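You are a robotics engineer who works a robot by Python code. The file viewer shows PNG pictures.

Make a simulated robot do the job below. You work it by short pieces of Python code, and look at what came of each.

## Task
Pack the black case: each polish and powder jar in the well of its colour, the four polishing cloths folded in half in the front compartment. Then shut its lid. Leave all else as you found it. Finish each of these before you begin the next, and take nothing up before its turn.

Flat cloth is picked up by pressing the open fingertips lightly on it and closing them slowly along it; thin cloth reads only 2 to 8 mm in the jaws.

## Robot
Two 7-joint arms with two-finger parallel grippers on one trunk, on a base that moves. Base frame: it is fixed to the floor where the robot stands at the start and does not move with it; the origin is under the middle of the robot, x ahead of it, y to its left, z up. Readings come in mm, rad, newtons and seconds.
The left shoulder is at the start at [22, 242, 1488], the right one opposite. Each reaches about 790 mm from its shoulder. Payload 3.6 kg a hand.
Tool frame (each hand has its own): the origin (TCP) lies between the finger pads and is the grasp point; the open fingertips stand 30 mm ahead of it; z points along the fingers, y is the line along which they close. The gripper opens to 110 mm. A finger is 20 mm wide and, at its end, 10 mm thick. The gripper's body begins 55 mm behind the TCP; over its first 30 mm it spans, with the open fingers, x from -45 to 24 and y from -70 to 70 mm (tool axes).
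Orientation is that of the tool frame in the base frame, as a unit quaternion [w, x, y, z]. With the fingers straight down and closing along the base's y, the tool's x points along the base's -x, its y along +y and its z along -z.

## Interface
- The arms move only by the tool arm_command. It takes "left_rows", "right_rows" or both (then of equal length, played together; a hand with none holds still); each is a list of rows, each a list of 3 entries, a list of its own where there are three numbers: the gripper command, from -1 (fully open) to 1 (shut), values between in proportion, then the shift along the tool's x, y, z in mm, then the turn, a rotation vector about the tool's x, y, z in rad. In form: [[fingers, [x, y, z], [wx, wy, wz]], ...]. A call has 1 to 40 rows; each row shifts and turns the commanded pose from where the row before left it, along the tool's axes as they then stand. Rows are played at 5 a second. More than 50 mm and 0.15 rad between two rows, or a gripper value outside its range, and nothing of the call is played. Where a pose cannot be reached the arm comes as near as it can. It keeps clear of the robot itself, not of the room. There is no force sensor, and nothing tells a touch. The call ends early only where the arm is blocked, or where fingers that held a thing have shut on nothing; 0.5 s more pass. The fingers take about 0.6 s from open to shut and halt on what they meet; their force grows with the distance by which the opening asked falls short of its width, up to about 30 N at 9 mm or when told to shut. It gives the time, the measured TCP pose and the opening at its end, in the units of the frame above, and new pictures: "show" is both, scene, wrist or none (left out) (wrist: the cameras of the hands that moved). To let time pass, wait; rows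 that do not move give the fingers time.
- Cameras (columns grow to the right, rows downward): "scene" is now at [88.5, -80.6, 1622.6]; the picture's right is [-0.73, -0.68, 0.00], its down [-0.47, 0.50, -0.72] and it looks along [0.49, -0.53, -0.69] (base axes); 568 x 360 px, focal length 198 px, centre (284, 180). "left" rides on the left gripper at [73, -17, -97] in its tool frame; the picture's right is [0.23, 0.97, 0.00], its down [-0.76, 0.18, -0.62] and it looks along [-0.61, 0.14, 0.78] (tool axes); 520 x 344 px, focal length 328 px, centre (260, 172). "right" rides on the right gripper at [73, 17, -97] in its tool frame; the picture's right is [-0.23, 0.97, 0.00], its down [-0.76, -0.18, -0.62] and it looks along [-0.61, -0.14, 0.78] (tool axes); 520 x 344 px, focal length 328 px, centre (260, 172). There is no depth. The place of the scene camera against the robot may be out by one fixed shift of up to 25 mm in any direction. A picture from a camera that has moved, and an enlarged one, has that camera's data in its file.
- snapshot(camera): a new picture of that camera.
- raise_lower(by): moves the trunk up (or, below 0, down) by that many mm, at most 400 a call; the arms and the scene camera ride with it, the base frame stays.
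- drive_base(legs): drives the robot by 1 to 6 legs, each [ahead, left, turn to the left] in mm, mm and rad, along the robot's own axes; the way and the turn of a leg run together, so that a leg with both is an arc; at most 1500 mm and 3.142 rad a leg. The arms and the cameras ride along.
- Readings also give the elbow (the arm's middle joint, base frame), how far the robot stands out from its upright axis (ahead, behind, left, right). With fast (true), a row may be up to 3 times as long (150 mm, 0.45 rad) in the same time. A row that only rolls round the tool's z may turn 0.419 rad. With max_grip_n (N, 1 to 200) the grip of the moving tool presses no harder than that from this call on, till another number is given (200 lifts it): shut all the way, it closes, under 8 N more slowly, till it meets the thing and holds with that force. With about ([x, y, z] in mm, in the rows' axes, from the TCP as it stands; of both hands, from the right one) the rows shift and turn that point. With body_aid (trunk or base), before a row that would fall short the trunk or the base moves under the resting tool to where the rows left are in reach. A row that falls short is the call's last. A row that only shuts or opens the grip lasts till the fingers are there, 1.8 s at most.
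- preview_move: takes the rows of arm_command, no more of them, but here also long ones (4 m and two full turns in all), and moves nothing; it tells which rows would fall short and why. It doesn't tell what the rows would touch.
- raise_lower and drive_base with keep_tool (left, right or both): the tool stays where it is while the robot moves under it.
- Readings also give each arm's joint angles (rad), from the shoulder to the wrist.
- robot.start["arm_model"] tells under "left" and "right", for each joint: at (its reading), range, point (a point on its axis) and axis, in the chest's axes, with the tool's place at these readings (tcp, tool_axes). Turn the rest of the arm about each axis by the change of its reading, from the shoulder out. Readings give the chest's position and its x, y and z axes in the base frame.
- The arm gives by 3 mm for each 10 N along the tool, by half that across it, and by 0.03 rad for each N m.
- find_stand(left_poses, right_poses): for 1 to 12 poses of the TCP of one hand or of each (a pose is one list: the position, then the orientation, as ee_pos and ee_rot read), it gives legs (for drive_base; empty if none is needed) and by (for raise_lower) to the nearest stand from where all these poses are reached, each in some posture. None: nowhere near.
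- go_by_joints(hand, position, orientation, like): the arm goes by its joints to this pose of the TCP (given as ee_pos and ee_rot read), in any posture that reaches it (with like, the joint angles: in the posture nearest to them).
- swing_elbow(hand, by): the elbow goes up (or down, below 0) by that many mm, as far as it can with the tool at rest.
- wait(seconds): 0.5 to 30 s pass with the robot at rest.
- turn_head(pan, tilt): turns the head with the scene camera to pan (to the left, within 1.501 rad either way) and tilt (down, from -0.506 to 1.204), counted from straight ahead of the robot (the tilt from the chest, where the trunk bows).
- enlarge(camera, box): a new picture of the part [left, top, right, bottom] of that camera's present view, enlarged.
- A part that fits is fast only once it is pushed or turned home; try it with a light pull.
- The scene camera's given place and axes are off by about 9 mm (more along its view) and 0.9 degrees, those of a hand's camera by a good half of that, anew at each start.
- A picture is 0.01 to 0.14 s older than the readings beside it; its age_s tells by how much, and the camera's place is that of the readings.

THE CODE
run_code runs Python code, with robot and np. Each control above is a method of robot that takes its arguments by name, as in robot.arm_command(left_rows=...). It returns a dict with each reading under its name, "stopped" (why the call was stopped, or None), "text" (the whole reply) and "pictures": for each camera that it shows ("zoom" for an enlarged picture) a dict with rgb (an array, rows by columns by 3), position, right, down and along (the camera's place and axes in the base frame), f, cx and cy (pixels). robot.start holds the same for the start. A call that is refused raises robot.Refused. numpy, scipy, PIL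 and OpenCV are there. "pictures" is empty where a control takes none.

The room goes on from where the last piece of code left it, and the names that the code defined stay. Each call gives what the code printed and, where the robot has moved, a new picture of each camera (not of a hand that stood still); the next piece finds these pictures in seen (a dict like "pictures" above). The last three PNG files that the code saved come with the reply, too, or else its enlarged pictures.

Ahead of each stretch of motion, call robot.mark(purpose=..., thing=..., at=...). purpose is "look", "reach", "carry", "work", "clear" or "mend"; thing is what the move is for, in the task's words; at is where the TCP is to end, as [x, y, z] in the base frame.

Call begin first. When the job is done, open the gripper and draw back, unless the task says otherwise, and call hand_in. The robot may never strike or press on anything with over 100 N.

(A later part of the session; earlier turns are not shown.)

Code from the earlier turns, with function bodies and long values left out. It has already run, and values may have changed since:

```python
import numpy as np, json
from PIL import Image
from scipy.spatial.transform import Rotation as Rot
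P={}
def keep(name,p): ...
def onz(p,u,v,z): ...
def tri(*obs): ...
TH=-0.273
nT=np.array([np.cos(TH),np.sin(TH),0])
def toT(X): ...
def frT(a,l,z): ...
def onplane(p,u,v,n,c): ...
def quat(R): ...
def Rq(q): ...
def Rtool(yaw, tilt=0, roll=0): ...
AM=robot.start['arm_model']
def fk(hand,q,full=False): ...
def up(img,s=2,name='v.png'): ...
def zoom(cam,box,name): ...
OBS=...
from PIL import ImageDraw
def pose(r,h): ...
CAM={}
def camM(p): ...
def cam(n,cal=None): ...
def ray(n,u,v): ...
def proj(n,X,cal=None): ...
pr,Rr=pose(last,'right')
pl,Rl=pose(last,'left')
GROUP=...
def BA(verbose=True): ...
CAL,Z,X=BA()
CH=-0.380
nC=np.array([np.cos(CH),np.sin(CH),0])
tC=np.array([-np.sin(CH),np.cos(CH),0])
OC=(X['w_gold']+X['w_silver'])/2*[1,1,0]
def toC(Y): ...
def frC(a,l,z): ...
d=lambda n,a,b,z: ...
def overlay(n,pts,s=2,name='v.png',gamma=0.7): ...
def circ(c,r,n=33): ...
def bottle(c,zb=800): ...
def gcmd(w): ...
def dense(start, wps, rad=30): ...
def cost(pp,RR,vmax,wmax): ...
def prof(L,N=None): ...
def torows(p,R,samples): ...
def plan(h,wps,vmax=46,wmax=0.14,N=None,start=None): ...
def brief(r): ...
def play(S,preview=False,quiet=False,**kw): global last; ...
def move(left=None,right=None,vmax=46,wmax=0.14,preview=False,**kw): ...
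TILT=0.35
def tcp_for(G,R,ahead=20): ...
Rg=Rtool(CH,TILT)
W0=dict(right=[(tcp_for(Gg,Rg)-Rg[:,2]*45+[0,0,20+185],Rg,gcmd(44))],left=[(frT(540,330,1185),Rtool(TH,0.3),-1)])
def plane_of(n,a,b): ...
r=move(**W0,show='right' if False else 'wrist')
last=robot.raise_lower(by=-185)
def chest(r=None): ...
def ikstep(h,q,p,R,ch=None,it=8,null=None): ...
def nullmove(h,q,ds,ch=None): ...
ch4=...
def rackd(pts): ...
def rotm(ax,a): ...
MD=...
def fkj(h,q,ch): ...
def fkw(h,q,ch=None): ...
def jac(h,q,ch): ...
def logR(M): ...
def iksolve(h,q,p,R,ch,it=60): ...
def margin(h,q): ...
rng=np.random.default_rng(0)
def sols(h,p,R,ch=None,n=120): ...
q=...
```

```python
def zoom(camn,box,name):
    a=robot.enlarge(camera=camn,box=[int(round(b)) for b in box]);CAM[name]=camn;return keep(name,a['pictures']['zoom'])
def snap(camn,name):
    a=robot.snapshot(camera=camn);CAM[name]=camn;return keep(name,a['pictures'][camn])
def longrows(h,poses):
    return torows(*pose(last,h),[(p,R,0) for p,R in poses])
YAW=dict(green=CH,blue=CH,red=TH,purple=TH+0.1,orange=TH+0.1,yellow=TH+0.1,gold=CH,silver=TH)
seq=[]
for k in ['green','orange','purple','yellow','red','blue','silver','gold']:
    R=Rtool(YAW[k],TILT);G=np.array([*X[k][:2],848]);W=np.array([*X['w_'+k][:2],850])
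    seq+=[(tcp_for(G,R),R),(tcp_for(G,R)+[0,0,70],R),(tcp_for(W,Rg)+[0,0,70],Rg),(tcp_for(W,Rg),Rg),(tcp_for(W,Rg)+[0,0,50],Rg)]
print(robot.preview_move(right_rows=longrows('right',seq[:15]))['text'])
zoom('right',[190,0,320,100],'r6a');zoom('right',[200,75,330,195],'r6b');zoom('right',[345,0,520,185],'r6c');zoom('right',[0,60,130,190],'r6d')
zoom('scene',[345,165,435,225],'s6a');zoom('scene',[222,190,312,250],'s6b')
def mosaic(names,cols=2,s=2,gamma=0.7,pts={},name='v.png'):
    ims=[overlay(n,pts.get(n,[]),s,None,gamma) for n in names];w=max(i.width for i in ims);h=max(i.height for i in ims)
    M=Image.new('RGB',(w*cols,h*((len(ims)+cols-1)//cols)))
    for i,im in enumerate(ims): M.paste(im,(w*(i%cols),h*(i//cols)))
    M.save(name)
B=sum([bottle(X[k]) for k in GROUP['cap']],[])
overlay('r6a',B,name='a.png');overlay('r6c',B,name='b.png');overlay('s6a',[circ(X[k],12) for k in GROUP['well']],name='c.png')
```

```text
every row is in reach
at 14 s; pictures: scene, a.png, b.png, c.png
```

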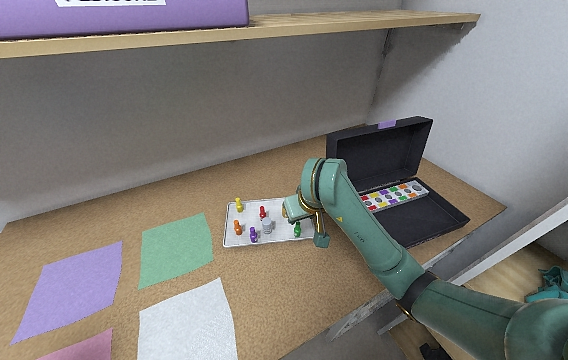

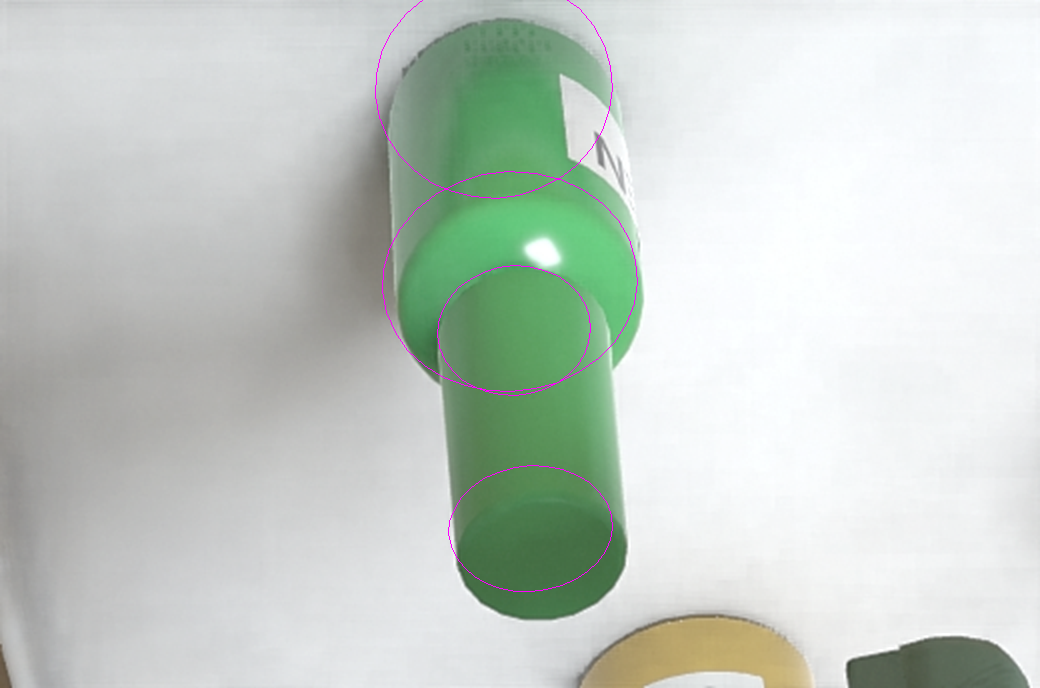

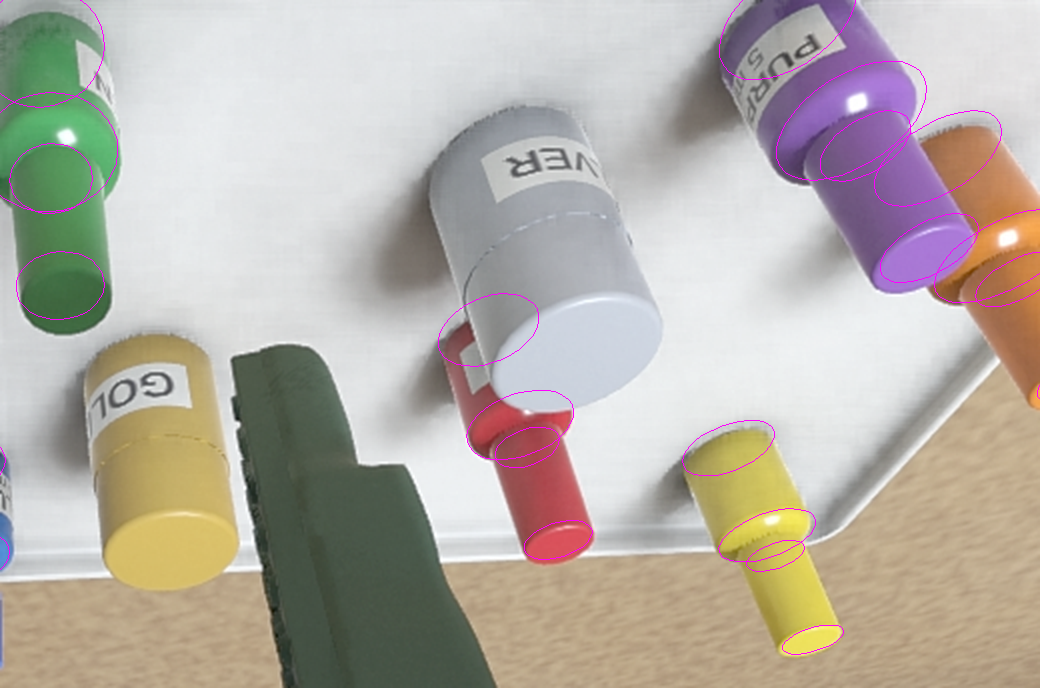

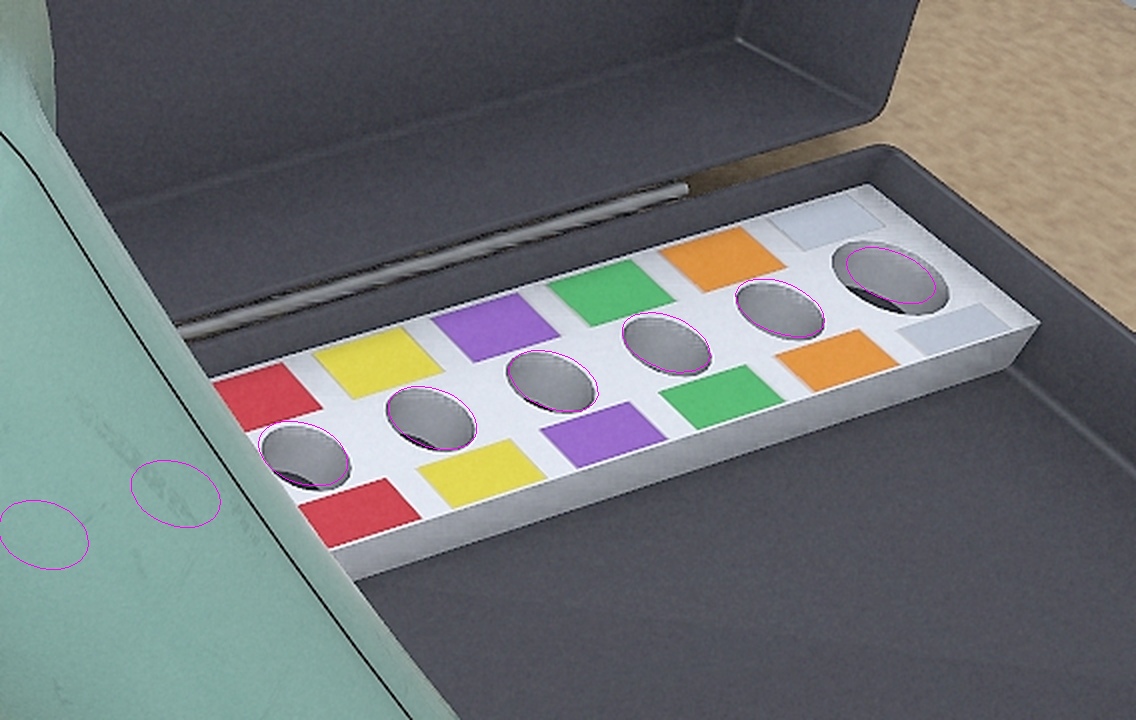

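```python
for k,uv in dict(silver=(577,353),gold=(171,549),red=(559,543),yellow=(810,641),purple=(920,255)).items(): OBS[k].append(('r6c',uv[0]/2,uv[1]/2))
OBS['green'].append(('r6a',271,279));OBS['blue'].append(('r6',232.7,178.3))
for k,uv in dict(w_silver=(890,278),w_orange=(780,310),w_green=(667,345),w_purple=(551,382),w_yellow=(431,419),w_red=(305,457)).items(): OBS[k].append(('s6a',uv[0]/2,uv[1]/2))
CAL,Z,X=BA()
for k in GROUP['cap']+GROUP['jar']+GROUP['well']: print(k,X[k],toT(X[k]))
def bottle(c,zb=None,zt_=None):
    zt_=c[2] if zt_ is None else zt_;zb=zt_-59 if zb is None else zb
    return [circ([c[0],c[1],zb+0.5],10.5),circ([c[0],c[1],zb+29],10.5),circ([c[0],c[1],zb+33],7),circ([c[0],c[1],zt_],7)]
def jar(c): return [circ(c,14.3),circ(np.array(c)-[0,0,50],14.5)]
B=sum([bottle(X[k]) for k in GROUP['cap']],[])+jar(X['gold'])+jar(X['silver'])
overlay('r6a',B,name='a.png');overlay('r5',B,name='b.png');overlay('s6b',B,name='c.png')
```

```text
cost 42.70075090671904 cal [-0.07, -1.02, -0.18, -0.56, -1.36, 4.85, -1.19, -1.08, -0.97, 4.25, -2.68, 2.73, -0.7, 0.52, -1.4, 2.36, -0.76, -1.57, 5.2, -7.82, 3.74]
{'cap': np.float64(857.7974626506733), 'jar': np.float64(849.8770961826833), 'well': np.float64(819.3237276948378), 'tray': np.float64(803.9243095453193), 'table': np.float64(798.387592924098)}
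   green zr2 [0.2 2.7]
   tray4 l4a [ 1.3 -3. ]
   tray3 r4c [-1.2 -2.2]
   gr2 s0_left [3.3 0.8]
   pi1 s0_left [ 1.1 -2.8]
   pi1 s4 [-0.8 -3.8]
   fix fr1 [-0.1 -0.4]
   fix fr1 [0.3 0.2]
   fix fr2 [0.  0.1]
   fix fr2 [-0.2  0.2]
   fix fl1 [ 0.1 -0.4]
   fix fl1 [0.2 0.1]
   fix fl2 [ 0.2 -0.3]
   fix fl2 [-0.2  0.2]
green [ 595.5 -416.2  857.8] [ 685.7 -240.3  857.8]
blue [ 673.1 -494.   857.8] [ 781.4 -294.2  857.8]
red [ 709.8 -373.1  857.8] [ 784.1 -167.9  857.8]
purple [ 667.6 -307.   857.8] [ 725.7 -115.6  857.8]
orange [ 718.4 -285.1  857.8] [768.7 -80.9 857.8]
yellow [ 790.5 -334.8  857.8] [ 851.5 -109.3  857.8]
gold [ 673.  -441.2  849.9] [ 767.  -243.4  849.9]
silver [ 666.  -356.6  849.9] [ 737.5 -163.8  849.9]
w_gold [ 546.2 -592.4  819.3] [ 685.7 -423.2  819.3]
w_blue [ 530.4 -632.   819.3] [ 681.2 -465.6  819.3]
w_red [ 514.8 -671.6  819.3] [ 676.8 -507.9  819.3]
w_yellow [ 498.2 -711.3  819.3] [ 671.6 -550.6  819.3]
w_purple [ 482.5 -750.8  819.3] [ 667.1 -592.8  819.3]
w_green [ 467.6 -789.9  819.3] [ 663.3 -634.6  819.3]
w_orange [ 451.9 -829.2  819.3] [ 658.7 -676.7  819.3]
w_silver [ 435.9 -867.9  819.3] [ 653.7 -718.2  819.3]
at 14 s; pictures: a.png, b.png, c.png
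```

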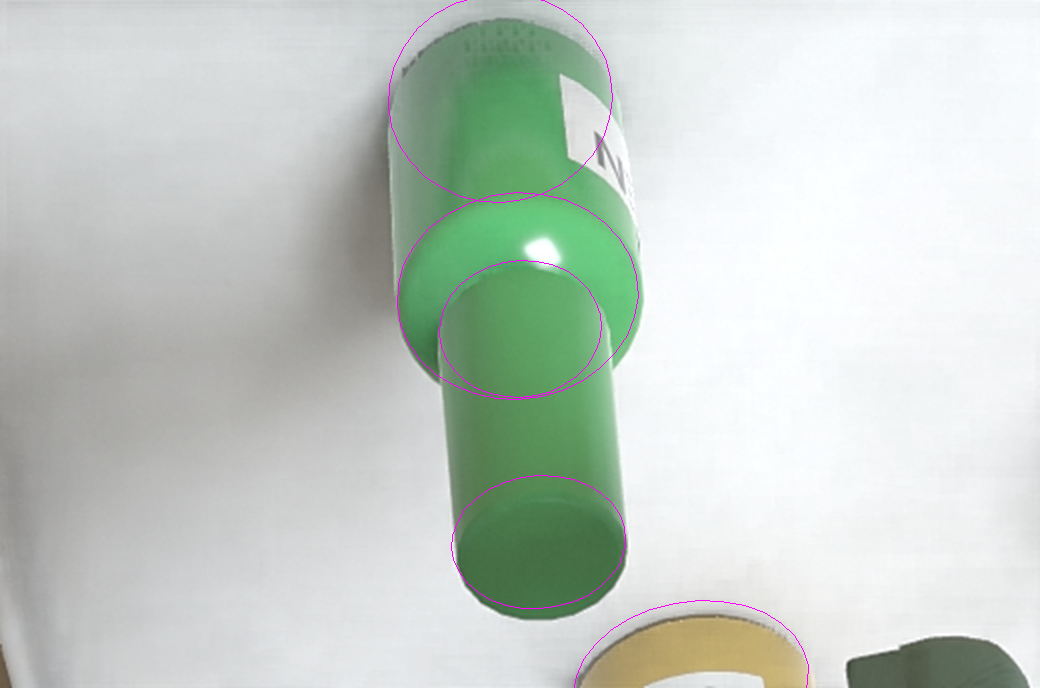

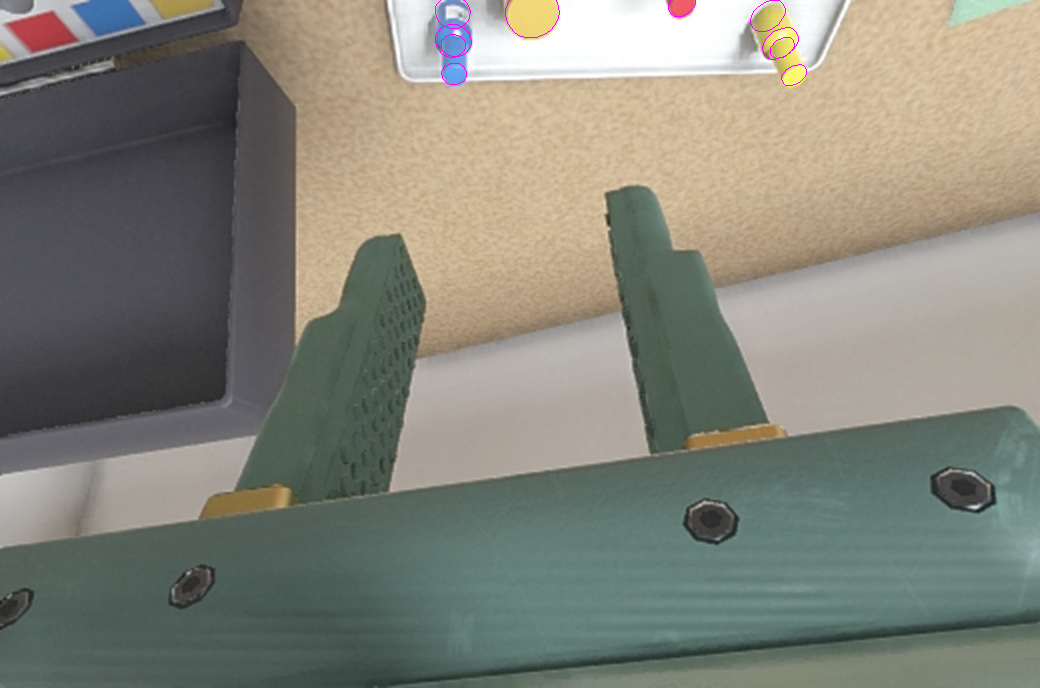

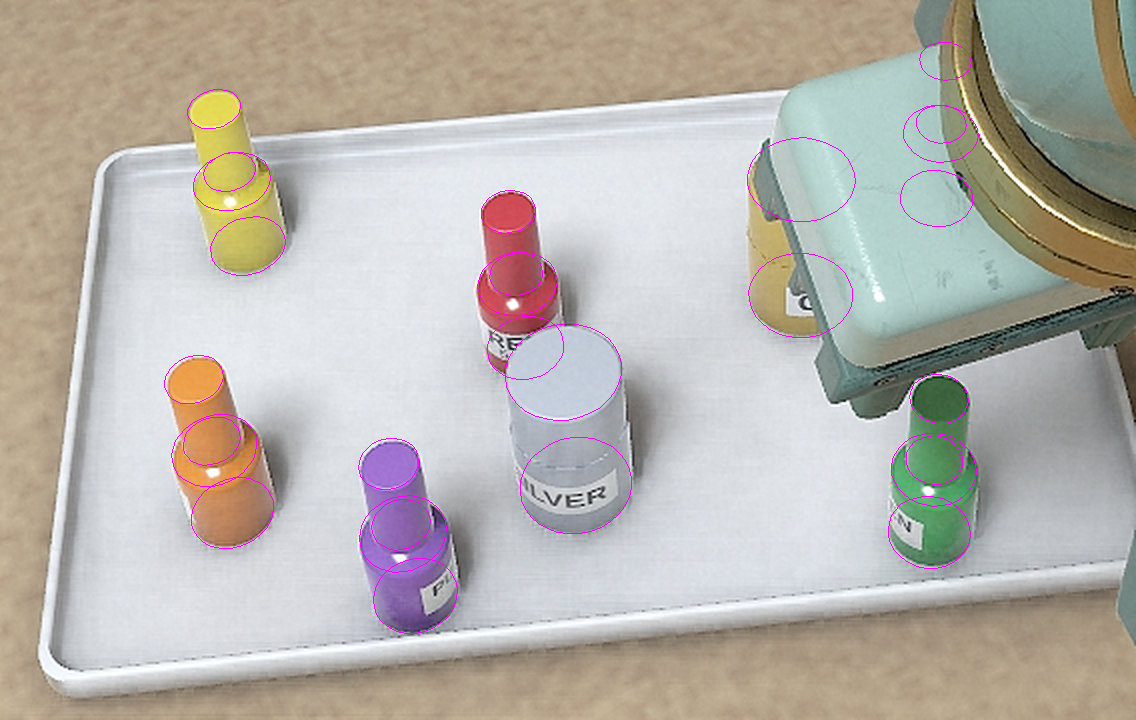

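```python
G=onz('r6a',271,279,857.8);print(toT(G));G[2]=848
tp=tcp_for(G,Rg)
robot.mark(purpose='reach',thing='green polish',at=list(tp))
S=plan('right',[(tp-Rg[:,2]*15+[0,0,8],Rg,gcmd(38)),(tp,Rg,gcmd(38))],vmax=32)
S+=[(tp,Rg,1.0)]
r=play({'right':S},max_grip_n=15,show='both')
def keepall(r,i):
    for c,p in r['pictures'].items():
        n=c[0]+str(i);keep(n,p);CAM[n]=c
keepall(r,7);g7=pose(last,'right');G7=G.copy()
print(g7[0]-tp,logR(g7[1]@Rg.T)*1000)
zoom('right',[195,40,325,180],'r7a')
overlay('r7a',bottle([G[0],G[1],857.8]),name='a.png')
```

```text
[ 687.1 -240.5  857.8]
left T [551.4 330.  978.8] w 110.0 elb [ 317.7  545.7 1195.8] [0.43, 1.58, -0.45, 2.51, 1.73, -1.6, 1.45]
right T [ 680.7 -238.7  866.1] w 13.7 elb [ 369.7 -263.1  897.1] [0.31, 0.05, -0.1, 2.04, 2.25, 2.38, 2.44]
t 16.5 stopped None chest [256.0, -79.2, 1201.1]
>> right joints allow a turn about the tool's z of: [0.524, -6.109]
[ 0.6  0.9 -0.7] [3.7 1.2 2.5]
at 16 s; pictures: scene, right, a.png
```

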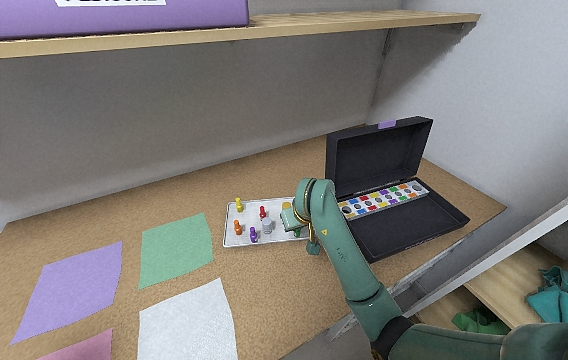

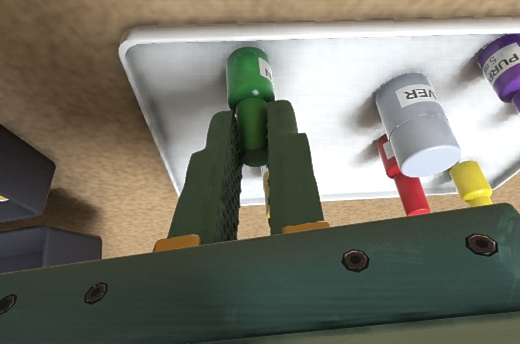

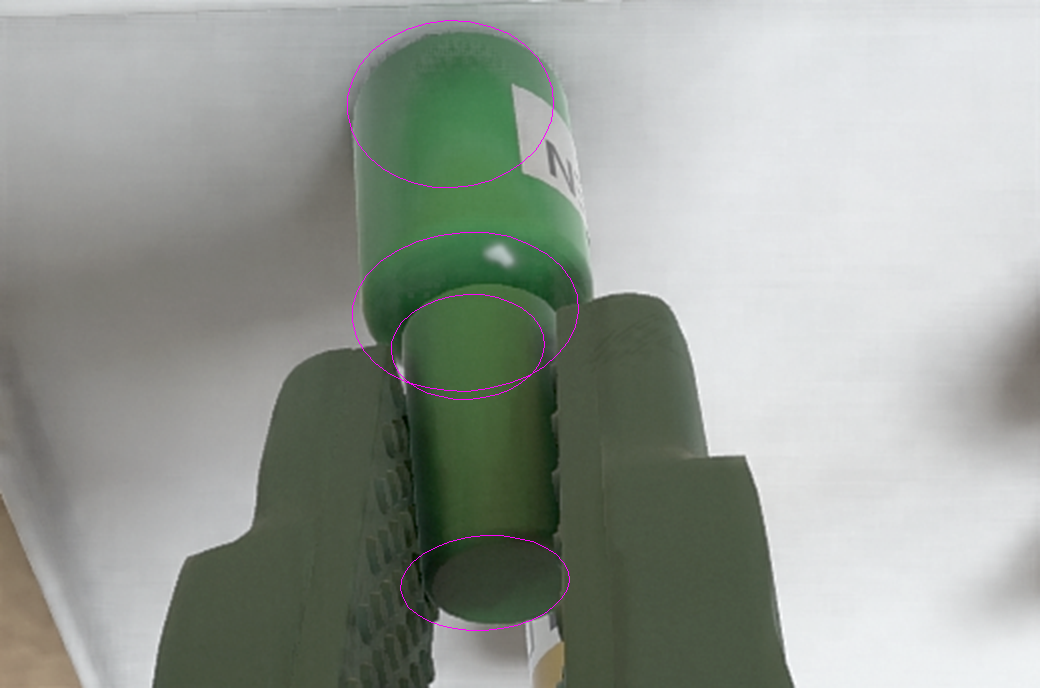

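```python
def inhand(B): p,R=pose(last,'right');return R.T@(np.array(B,float)-p),R.T@np.array([0,0,1.])
bt,bz=inhand([G7[0],G7[1],799.5]);bt[1]=0;print(bt,bz)
def carry(k,bt,h=14,lift=72,R=None):
    R=Rg if R is None else R
    p,R0_=pose(last,'right');W=X['w_'+k];T=W+[0,0,h]-R@bt
    robot.mark(purpose='carry',thing=k+(' powder jar' if k in('gold','silver') else ' polish'),at=list(T-[0,0,h+18]))
    top=p[2]+lift
    return [(p+[0,0,lift],R0_,1.0,45),(np.array([T[0],T[1],top]),R,1.0,35),(T,R,1.0)]
W=carry('green',bt);move(right=W,preview=True)
r=move(right=W,show='both');keepall(r,8)
def held(bt,H=58.3,rb=10.5,rt=7):
    p,R=pose(last,'right');c=p+R@bt;return [circ(c,rb),circ(c+[0,0,29],rb),circ(c+[0,0,H],rt)]
def look_well(k,i,bt,jar_=False):
    p,R=pose(last,'right');c=p+R@bt;W=X['w_'+k]
    uv=proj('r%d'%i,(c+W)/2);zoom('right',[max(uv[0]-75,0),max(uv[1]-50,0),max(uv[0]-75,0)+150,max(uv[1]-50,0)+99],'r%da'%i)
    uv=proj('s%d'%i,(c+W)/2+[0,0,10]);zoom('scene',[uv[0]-47,uv[1]-30,uv[0]+47,uv[1]+30],'s%da'%i)
    L=[circ(X[w],16 if w in('w_gold','w_silver') else 12) for w in GROUP['well']]+(held(bt,50,14.4,14.3) if jar_ else held(bt))
    overlay('r%da'%i,L,name='a.png');overlay('s%da'%i,L,name='b.png');print('bottom-well in case axes',toC(c)-toC(W))
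look_well('green',8,bt)
```

```text
[16.5  0.  64.9] [-0.3  0.  -0.9]
13 rows: every row is in reach
left T [551.5 329.8 978.9] w 110.0 elb [ 317.7  545.7 1195.8] [0.43, 1.58, -0.45, 2.51, 1.73, -1.6, 1.45]
right T [ 655.5 -635.   899.4] w 13.7 elb [ 439.3 -404.4  973.1] [0.66, 0.44, 0.84, 1.38, 2.46, 2.27, 1.53]
t 19.5 stopped None chest [255.9, -79.4, 1201.4]
>> right joints allow a turn about the tool's z of: [1.92, -4.712]
bottom-well in case axes [-0.9 -1.1 13.5]
at 19 s; pictures: scene, right, a.png, b.png
```

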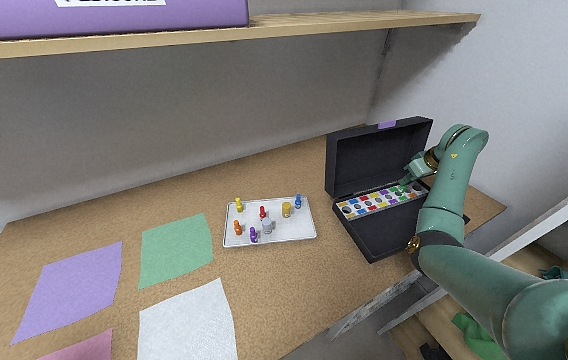

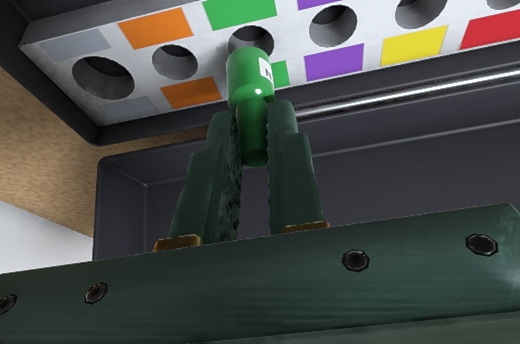

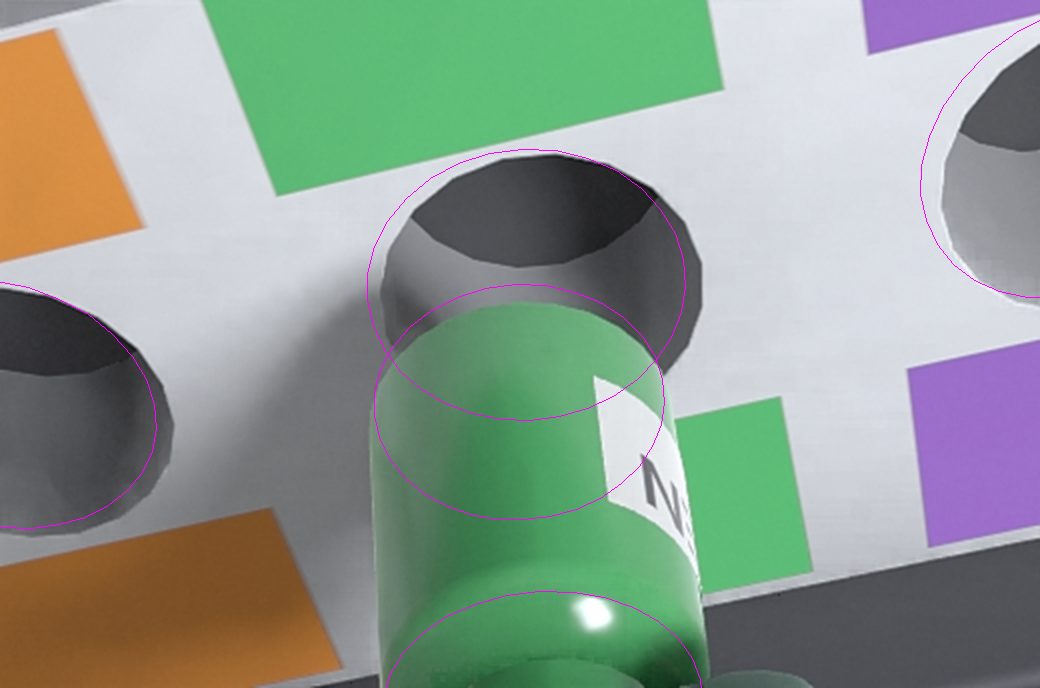

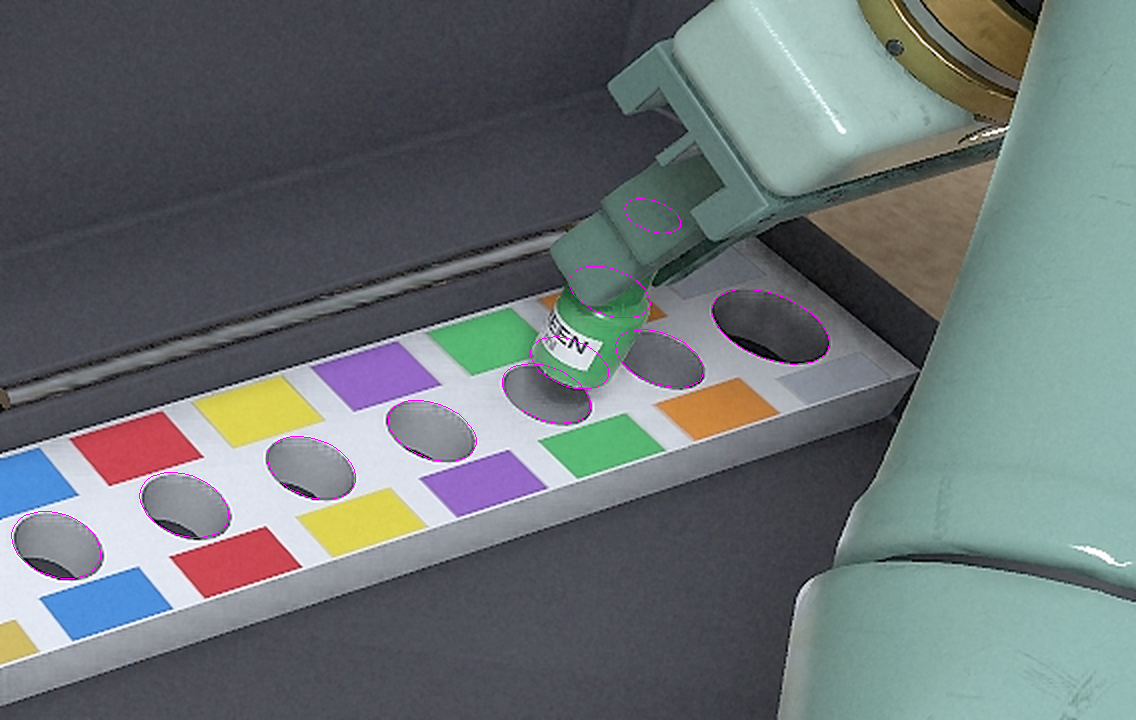

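```python
def seat(bt,da,dl,i,zb=802.3):
    p,R=pose(last,'right');c=p+R@bt;q=p+da*nC+dl*tC;dz=c[2]-zb
    S=[(q-[0,0,z],R,1.0) for z in (3,8,dz*0.45,dz*0.7,dz*0.9,dz)]
    r=play({'right':S},show='both');keepall(r,i);print('short by',toC(pose(last,'right')[0])-toC(S[-1][0]));return r
seat(bt,0.4,2.0,9);look_well('green',9,bt)
```

```text
left T [551.6 329.8 978.8] w 110.0 elb [ 317.7  545.7 1195.8] [0.43, 1.58, -0.45, 2.51, 1.73, -1.6, 1.45]
right T [ 656.1 -632.7  868.3] w 13.7 elb [ 443.5 -389.9  967. ] [0.67, 0.39, 0.91, 1.34, 2.47, 2.14, 1.55]
t 21.2 stopped None chest [256.1, -79.4, 1201.3]
>> right joints allow a turn about the tool's z of: [1.745, -4.712]
short by [-0.   0.3 -0.6]
bottom-well in case axes [ -0.4   1.3 -17.6]
at 21 s; pictures: scene, right, a.png, b.png
```

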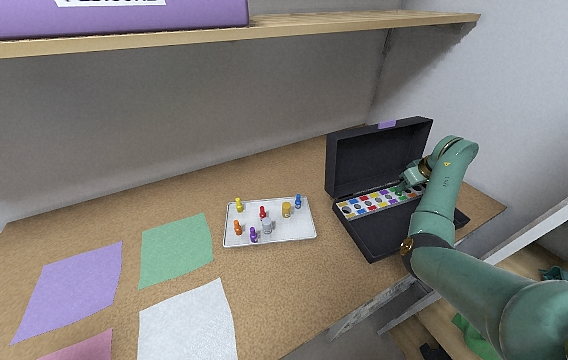

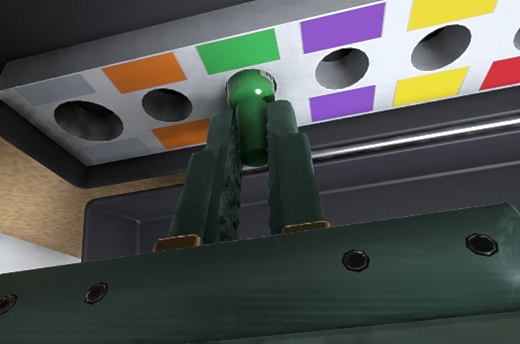

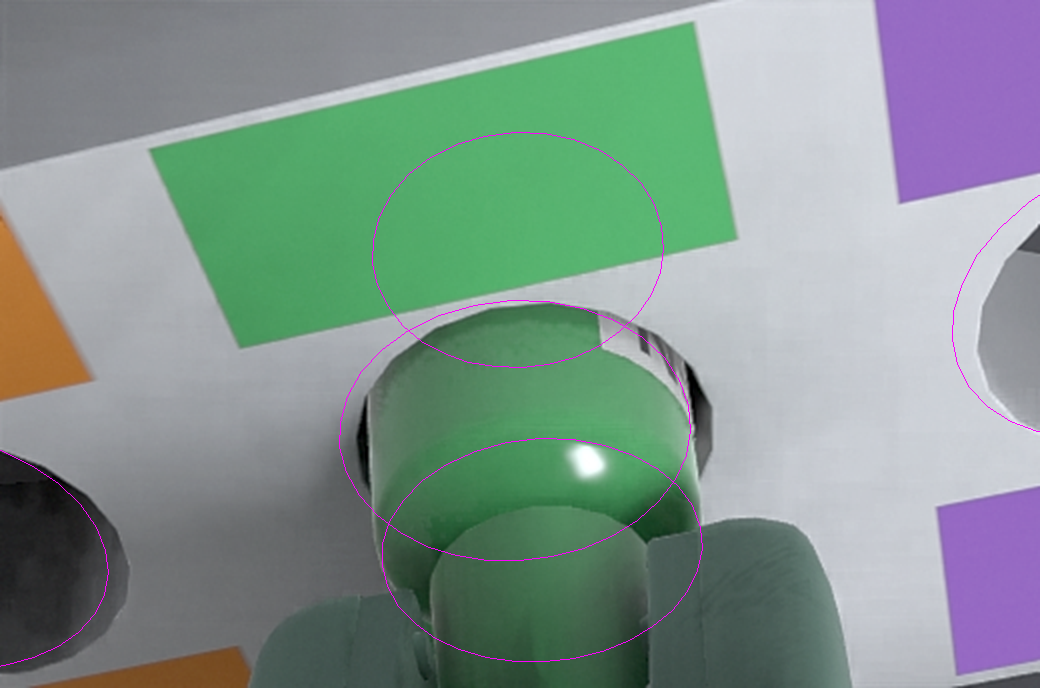

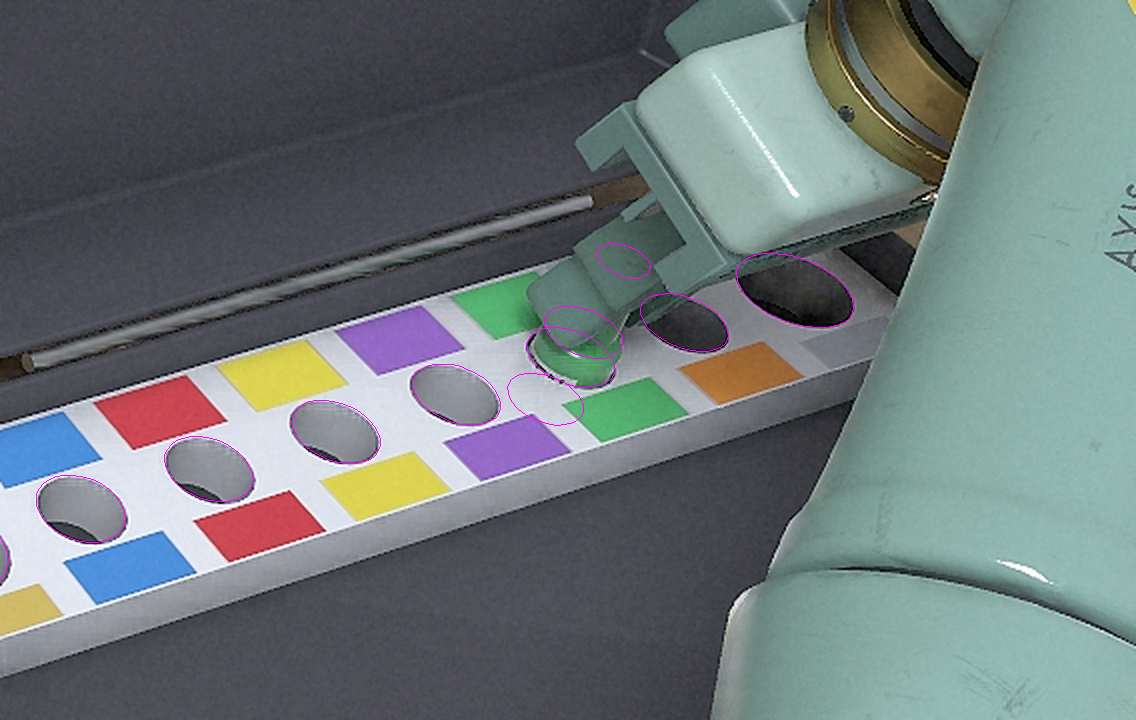

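```python
Wg=X['w_green'];print('floor z',onplane('r8a',264,133.5,nC,(Wg+12.3*nC)@nC))
def fetch(k,i,open_rel=32,open_w=38,zG=848,up_=48,first=True,preview=False):
    p,R=pose(last,'right');Rk=Rtool(YAW[k],TILT);G=np.array([*X[k][:2],zG])+1.0*nT;tp=tcp_for(G,Rk)
    name=k+(' powder jar' if k in('gold','silver') else ' polish')
    top=max(p[2],tp[2])+up_
    W=[(np.array([p[0],p[1],top])-nC*8,R,gcmd(open_rel),30),(np.array([tp[0],tp[1],top])-Rk[:,2]*[1,1,0]*25,Rk,gcmd(open_w),35),(tp,Rk,gcmd(open_w))]
    S=plan('right',W,start=(p,R,gcmd(open_rel)))
    if preview: return play({'right':S},preview=True)
    robot.mark(purpose='clear',thing='the polish or jar just seated',at=list(p))
    play({'right':[(p,R,gcmd(open_rel))]},quiet=True)
    robot.mark(purpose='reach',thing=name,at=list(tp))
    S=plan('right',W)+[(tp,Rk,gcmd(open_w)),(tp,Rk,1.0)]
    r=play({'right':S},show='both');keepall(r,i);print('off',toT(pose(last,'right')[0]-tp))
    bt,bz=inhand([G[0],G[1],799.5]);bt[1]=0
    zoom('right',[185,35,335,185],'r%da'%i)
    overlay('r%da'%i,held(bt,50,14.4,14.3) if k in('gold','silver') else held(bt),name='a.png')
    uv=proj('s%d'%i,X['w_purple']+[0,0,15]);zoom('scene',[uv[0]-52,uv[1]-33,uv[0]+52,uv[1]+33],'s%da'%i);overlay('s%da'%i,[],name='b.png')
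    return bt
fetch('orange',10,preview=True)
```

```text
floor z [ 478.4 -796.1  799.9]
16 rows: every row is in reach
at 21 s; pictures: scene
```

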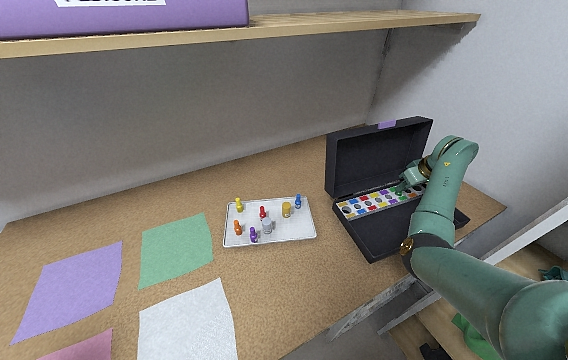

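```python
def boxpts(x,y,z,n=(3,7,3)): return np.array([[a,b,c] for a in np.linspace(*x,n[0]) for b in np.linspace(*y,n[1]) for c in np.linspace(*z,n[2])])
def handpts(h,w=40):
    sg=1 if h=='right' else -1
    H=[boxpts((-45,24),(-70,70),(-125,-55),(3,9,3)),boxpts((50,98),(sg*17-24,sg*17+24),(-122,-75),(2,2,2)),boxpts((-10,10),(w/2,w/2+10),(0,30),(2,2,2)),boxpts((-10,10),(-w/2-10,-w/2),(0,30),(2,2,2)),boxpts((-12,12),(w/2,w/2+20),(-55,0),(2,2,2)),boxpts((-12,12),(-w/2-20,-w/2),(-55,0),(2,2,2))]
    H+=[circ([0,0,z],55,13) for z in(-130,-180,-240)]
    return np.vstack(H)
LA=np.radians(15)
def lid_d(Y,ang=LA):
    Yc=Y-OC;a=Yc@nC-40;l=Yc@tC;z=Y[:,2]-838
    u=a*np.sin(ang)+z*np.cos(ang);v=a*np.cos(ang)-z*np.sin(ang)
    q=np.stack([np.abs(u-103)-103,np.abs(v-23)-23,np.abs(l)-182],1)
    return (np.linalg.norm(np.maximum(q,0),axis=1)+np.minimum(q.max(1),0)).min()
def lidclear(S,h='right'):
    out=[]
    for (p0,R0_,g0),(p1,R1,g1) in zip(S[:-1],S[1:]):
        for s in(0,.33,.66,1): out.append(lid_d((p0+(p1-p0)*s)+handpts(h,(1-g1)*55 if g1<0.99 else 30)@R1.T))
    return round(min(out),1)
def via(pa,pb,top):
    # a point left of the lid, if the straight way would cut near it
    ca,cb=toC(pa),toC(pb);s=(265-ca[1])/(cb[1]-ca[1])
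    if 0<s<1 and ca[0]+s*(cb[0]-ca[0])>2 and max(ca[1],cb[1])>300: return frC(-5,270,top)
def fetch(k,i,open_rel=32,open_w=38,zG=848,up_=48,preview=False):
    p,R=pose(last,'right');Rk=Rtool(YAW[k],TILT);G=np.array([*X[k][:2],zG])+1.0*nT;tp=tcp_for(G,Rk)
    name=k+(' powder jar' if k in('gold','silver') else ' polish')
    top=max(p[2],tp[2])+up_
    A=np.array([p[0],p[1],top])-nC*8;B=np.array([tp[0],tp[1],top])-Rk[:,2]*[1,1,0]*25;V=via(A,B,top)
    W=[(A,R,gcmd(open_rel),30)]+([(V,R,gcmd(open_w),70)] if V is not None else [])+[(B,Rk,gcmd(open_w),35),(tp,Rk,gcmd(open_w))]
    S=plan('right',W,start=(p,R,gcmd(open_rel)));cl=lidclear(S);print('lid clearance',cl)
    pv=play({'right':S},preview=True)
    if preview or cl<14 or 'every row is in reach' not in pv['text']: return None
    robot.mark(purpose='clear',thing='the polish or jar just seated',at=list(p))
    play({'right':[(p,R,gcmd(open_rel))]},quiet=True)
    robot.mark(purpose='reach',thing=name,at=list(tp))
    S=plan('right',W)+[(tp,Rk,gcmd(open_w)),(tp,Rk,1.0)]
    r=play({'right':S},show='both');keepall(r,i);print('off',toT(pose(last,'right')[0]-tp))
    bt,bz=inhand([G[0],G[1],799.5]);bt[1]=0
    zoom('right',[185,35,335,185],'r%da'%i)
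    overlay('r%da'%i,held(bt,50,14.4,14.3) if k in('gold','silver') else held(bt),name='a.png')
    uv=proj('s%d'%i,X['w_purple']+[0,0,15]);zoom('scene',[uv[0]-52,uv[1]-33,uv[0]+52,uv[1]+33],'s%da'%i);overlay('s%da'%i,[],name='b.png')
    return bt
def carry(k,bt,h=14,lift=72,R=None):
    R=Rg if R is None else R
    p,R0_=pose(last,'right');W=X['w_'+k];T=W+[0,0,h]-R@bt+WOFF[0]*nC+WOFF[1]*tC
    robot.mark(purpose='carry',thing=k+(' powder jar' if k in('gold','silver') else ' polish'),at=list(T-[0,0,h+18]))
    top=p[2]+lift;A=p+[0,0,lift];B=np.array([T[0],T[1],top]);V=via(A,B,top)
    return [(A,R0_,1.0,32)]+([(V,R,1.0,70)] if V is not None else [])+[(B,R,1.0,28),(T,R,1.0)]
WOFF=[-0.3,1.2]
bt=fetch('orange',10)
```

```text
lid clearance 34.0
16 rows: every row is in reach
left T [551.5 329.9 978.7] w 110.0 elb [ 317.7  545.7 1195.8] [0.43, 1.58, -0.45, 2.51, 1.73, -1.6, 1.45]
right T [762.1 -80.6 865.5] w 13.7 elb [ 441.1 -169.3  938. ] [0.58, -0.24, -0.28, 1.56, 2.25, 2.11, 2.6]
t 26.9 stopped None chest [256.1, -79.2, 1200.8]
>> right joints allow a turn about the tool's z of: [0.0, -6.109]
off [-0.8  0.9 -1.3]
at 27 s; pictures: scene, right, a.png, b.png
```

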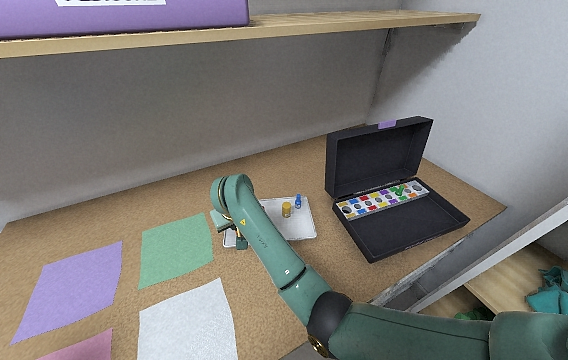

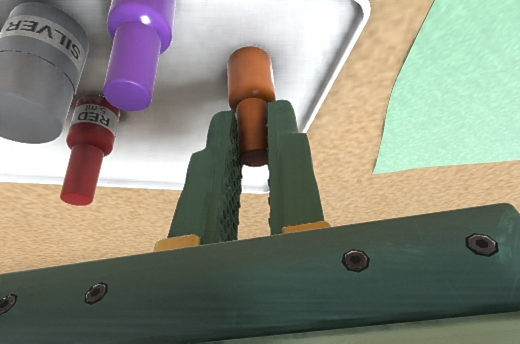

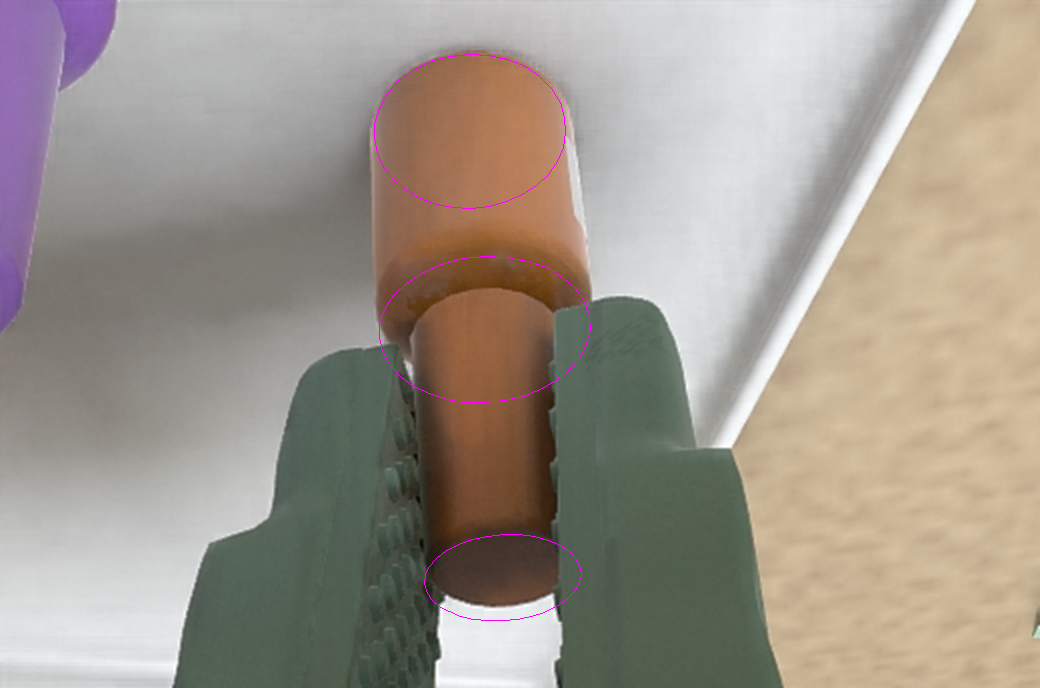

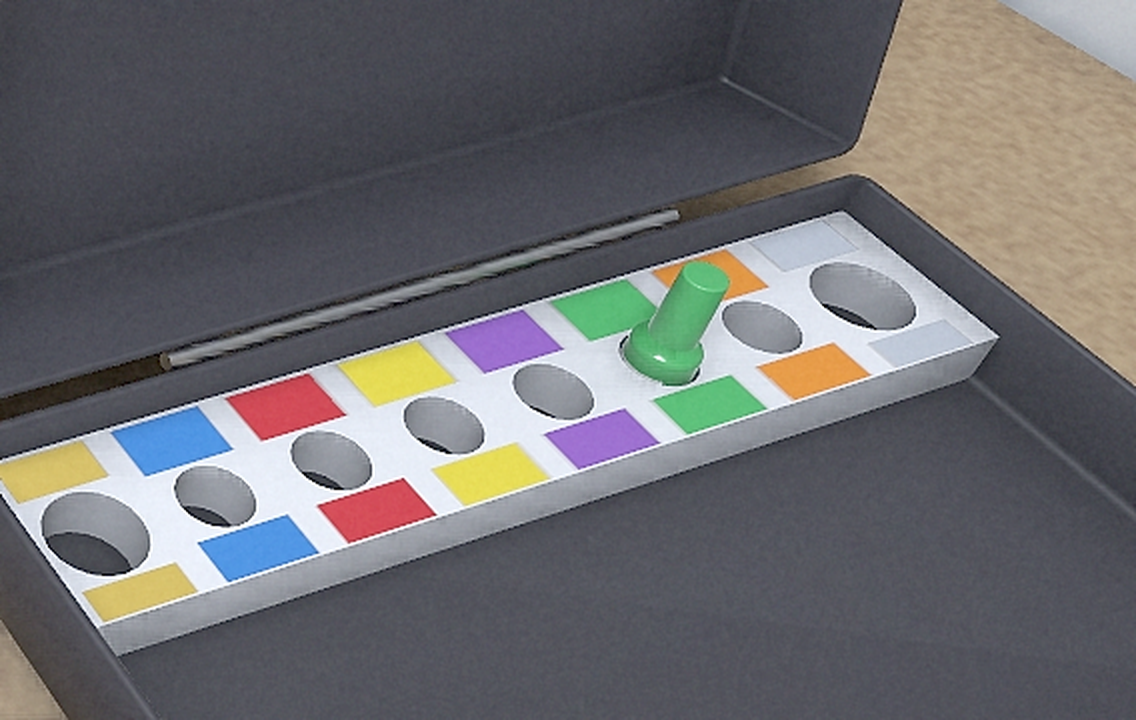

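```python
def near_edge(n,u,v,R,zb=799.5):
    Y=onz(n,u,v,zb);f=R[:,2]*[1,1,0];f/=np.linalg.norm(f);return Y,f
Y,f=near_edge('r7a',231,15,g7[1]);REFF=(np.array([*G7[:2],799.5])-Y)@f;print(REFF)
def bt_from(n,u,v,reff):
    p,R=pose(last,'right');Y,f=near_edge(n,u,v,R);b=R.T@(Y+f*reff-p);b[1]=0;return b
print(bt);bt=bt_from('r10a',236,24.5,REFF);print(bt)
def go_well(k,bt,i,**kw):
    W=carry(k,bt,**kw);S=plan('right',W);cl=lidclear(S);print('lid clearance',cl);pv=play({'right':S},preview=True)
    if cl<14 or 'every row is in reach' not in pv['text']: return
    r=play({'right':S},show='both');keepall(r,i);look_well(k,i,bt,k in('gold','silver'))
go_well('orange',bt,11)
```

```text
9.000106280407838
[15.3  0.  64.6]
[17.  0. 64.]
lid clearance 33.7
17 rows: every row is in reach
left T [551.6 329.7 978.8] w 110.0 elb [ 317.7  545.7 1195.8] [0.43, 1.58, -0.45, 2.51, 1.74, -1.6, 1.45]
right T [ 651.4 -675.5  899.8] w 13.7 elb [ 448.6 -426.6  996.8] [0.74, 0.53, 0.9, 1.2, 2.47, 2.16, 1.5]
t 30.9 stopped None chest [256.2, -79.5, 1200.8]
>> right joints allow a turn about the tool's z of: [1.745, -4.712]
bottom-well in case axes [-1.5  0.4 14.5]
at 31 s; pictures: scene, right, a.png, b.png
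```

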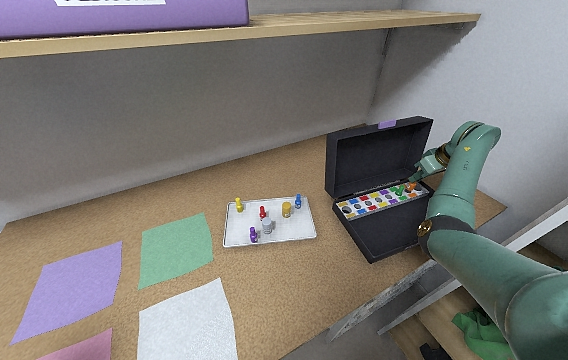

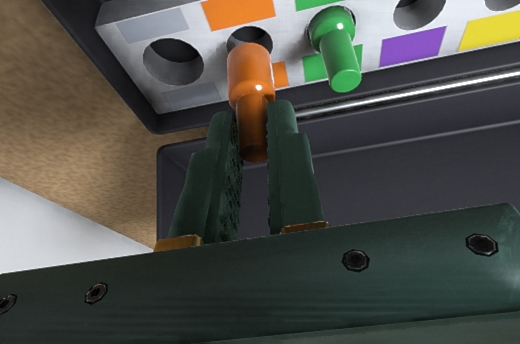

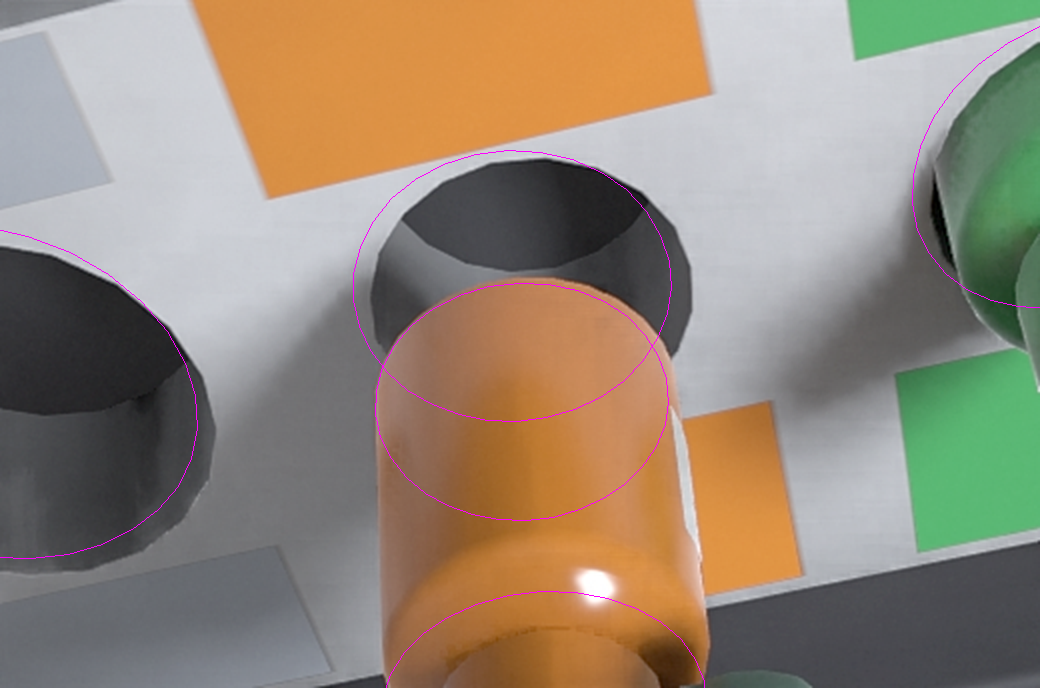

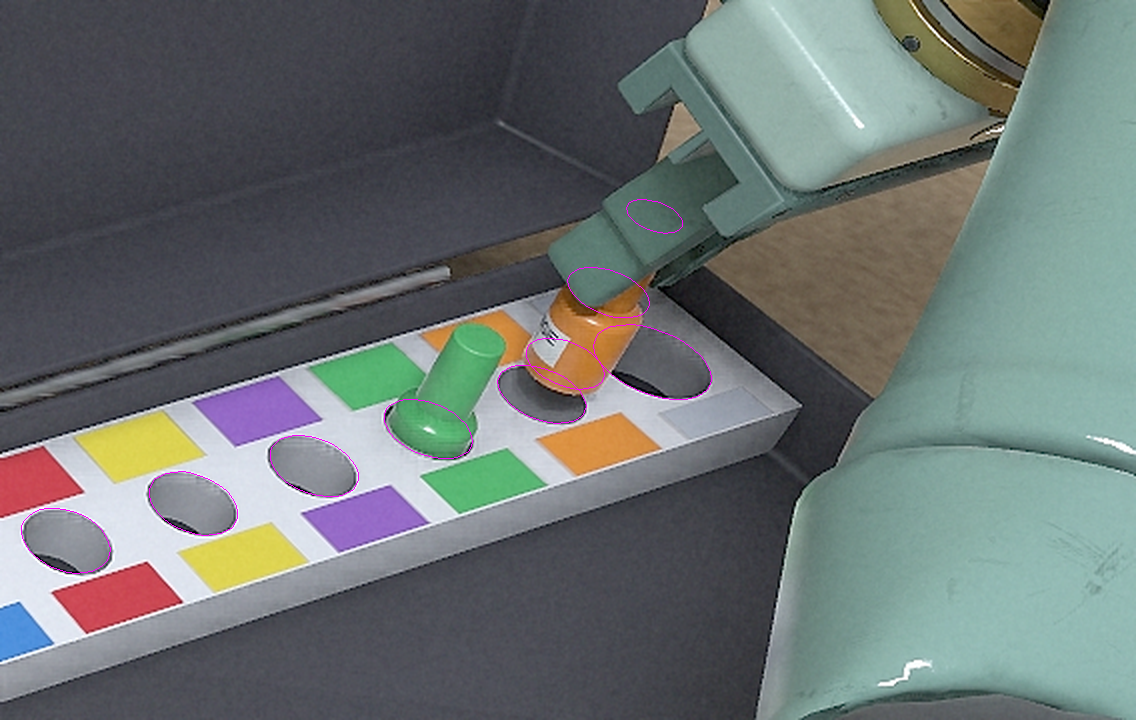

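```python
def crop(n,c,half=(60,45),s=9,pts=[],name='v.png',gamma=0.8):
    u,v=proj(n,c) if len(c)==3 else c;x0,y0=int(u-half[0]),int(v-half[1])
    im=Image.fromarray((255*(P[n]['rgb']/255.)**gamma).astype(np.uint8)).crop((x0,y0,x0+2*half[0],y0+2*half[1])).resize((2*half[0]*s,2*half[1]*s),Image.BICUBIC);dr=ImageDraw.Draw(im)
    for L in pts:
        uv=(proj(n,np.array(L))-[x0,y0])*s;dr.line([tuple(a) for a in uv],fill=(255,0,255),width=1)
    if name: im.save(name)
    return im
def sides(n,c,r,h):
    o=cam(n)[0];d=(c-o)*[1,1,0];d/=np.linalg.norm(d);t=np.array([-d[1],d[0],0])
    return [np.array([c+s*r*t,c+s*r*t+[0,0,h]]) for s in(-1,1)]
p,R=pose(last,'right');c=p+R@bt
a=crop('s11a',c,(45,45),7,[circ(c,10.75),circ(X['w_orange'],12.1)]+sides('s11a',c,10.75,28),None)
cg=X['w_green']+np.array([0,0,13.5])-0.9*nC-1.1*tC
b=crop('s8a',cg,(45,45),7,[circ(cg,10.75),circ(X['w_green'],12.1)]+sides('s8a',cg,10.75,28),None)
Image.fromarray(np.hstack([np.array(a),np.array(b)])).save('v.png')
```

```text
at 31 s; pictures: v.png
```

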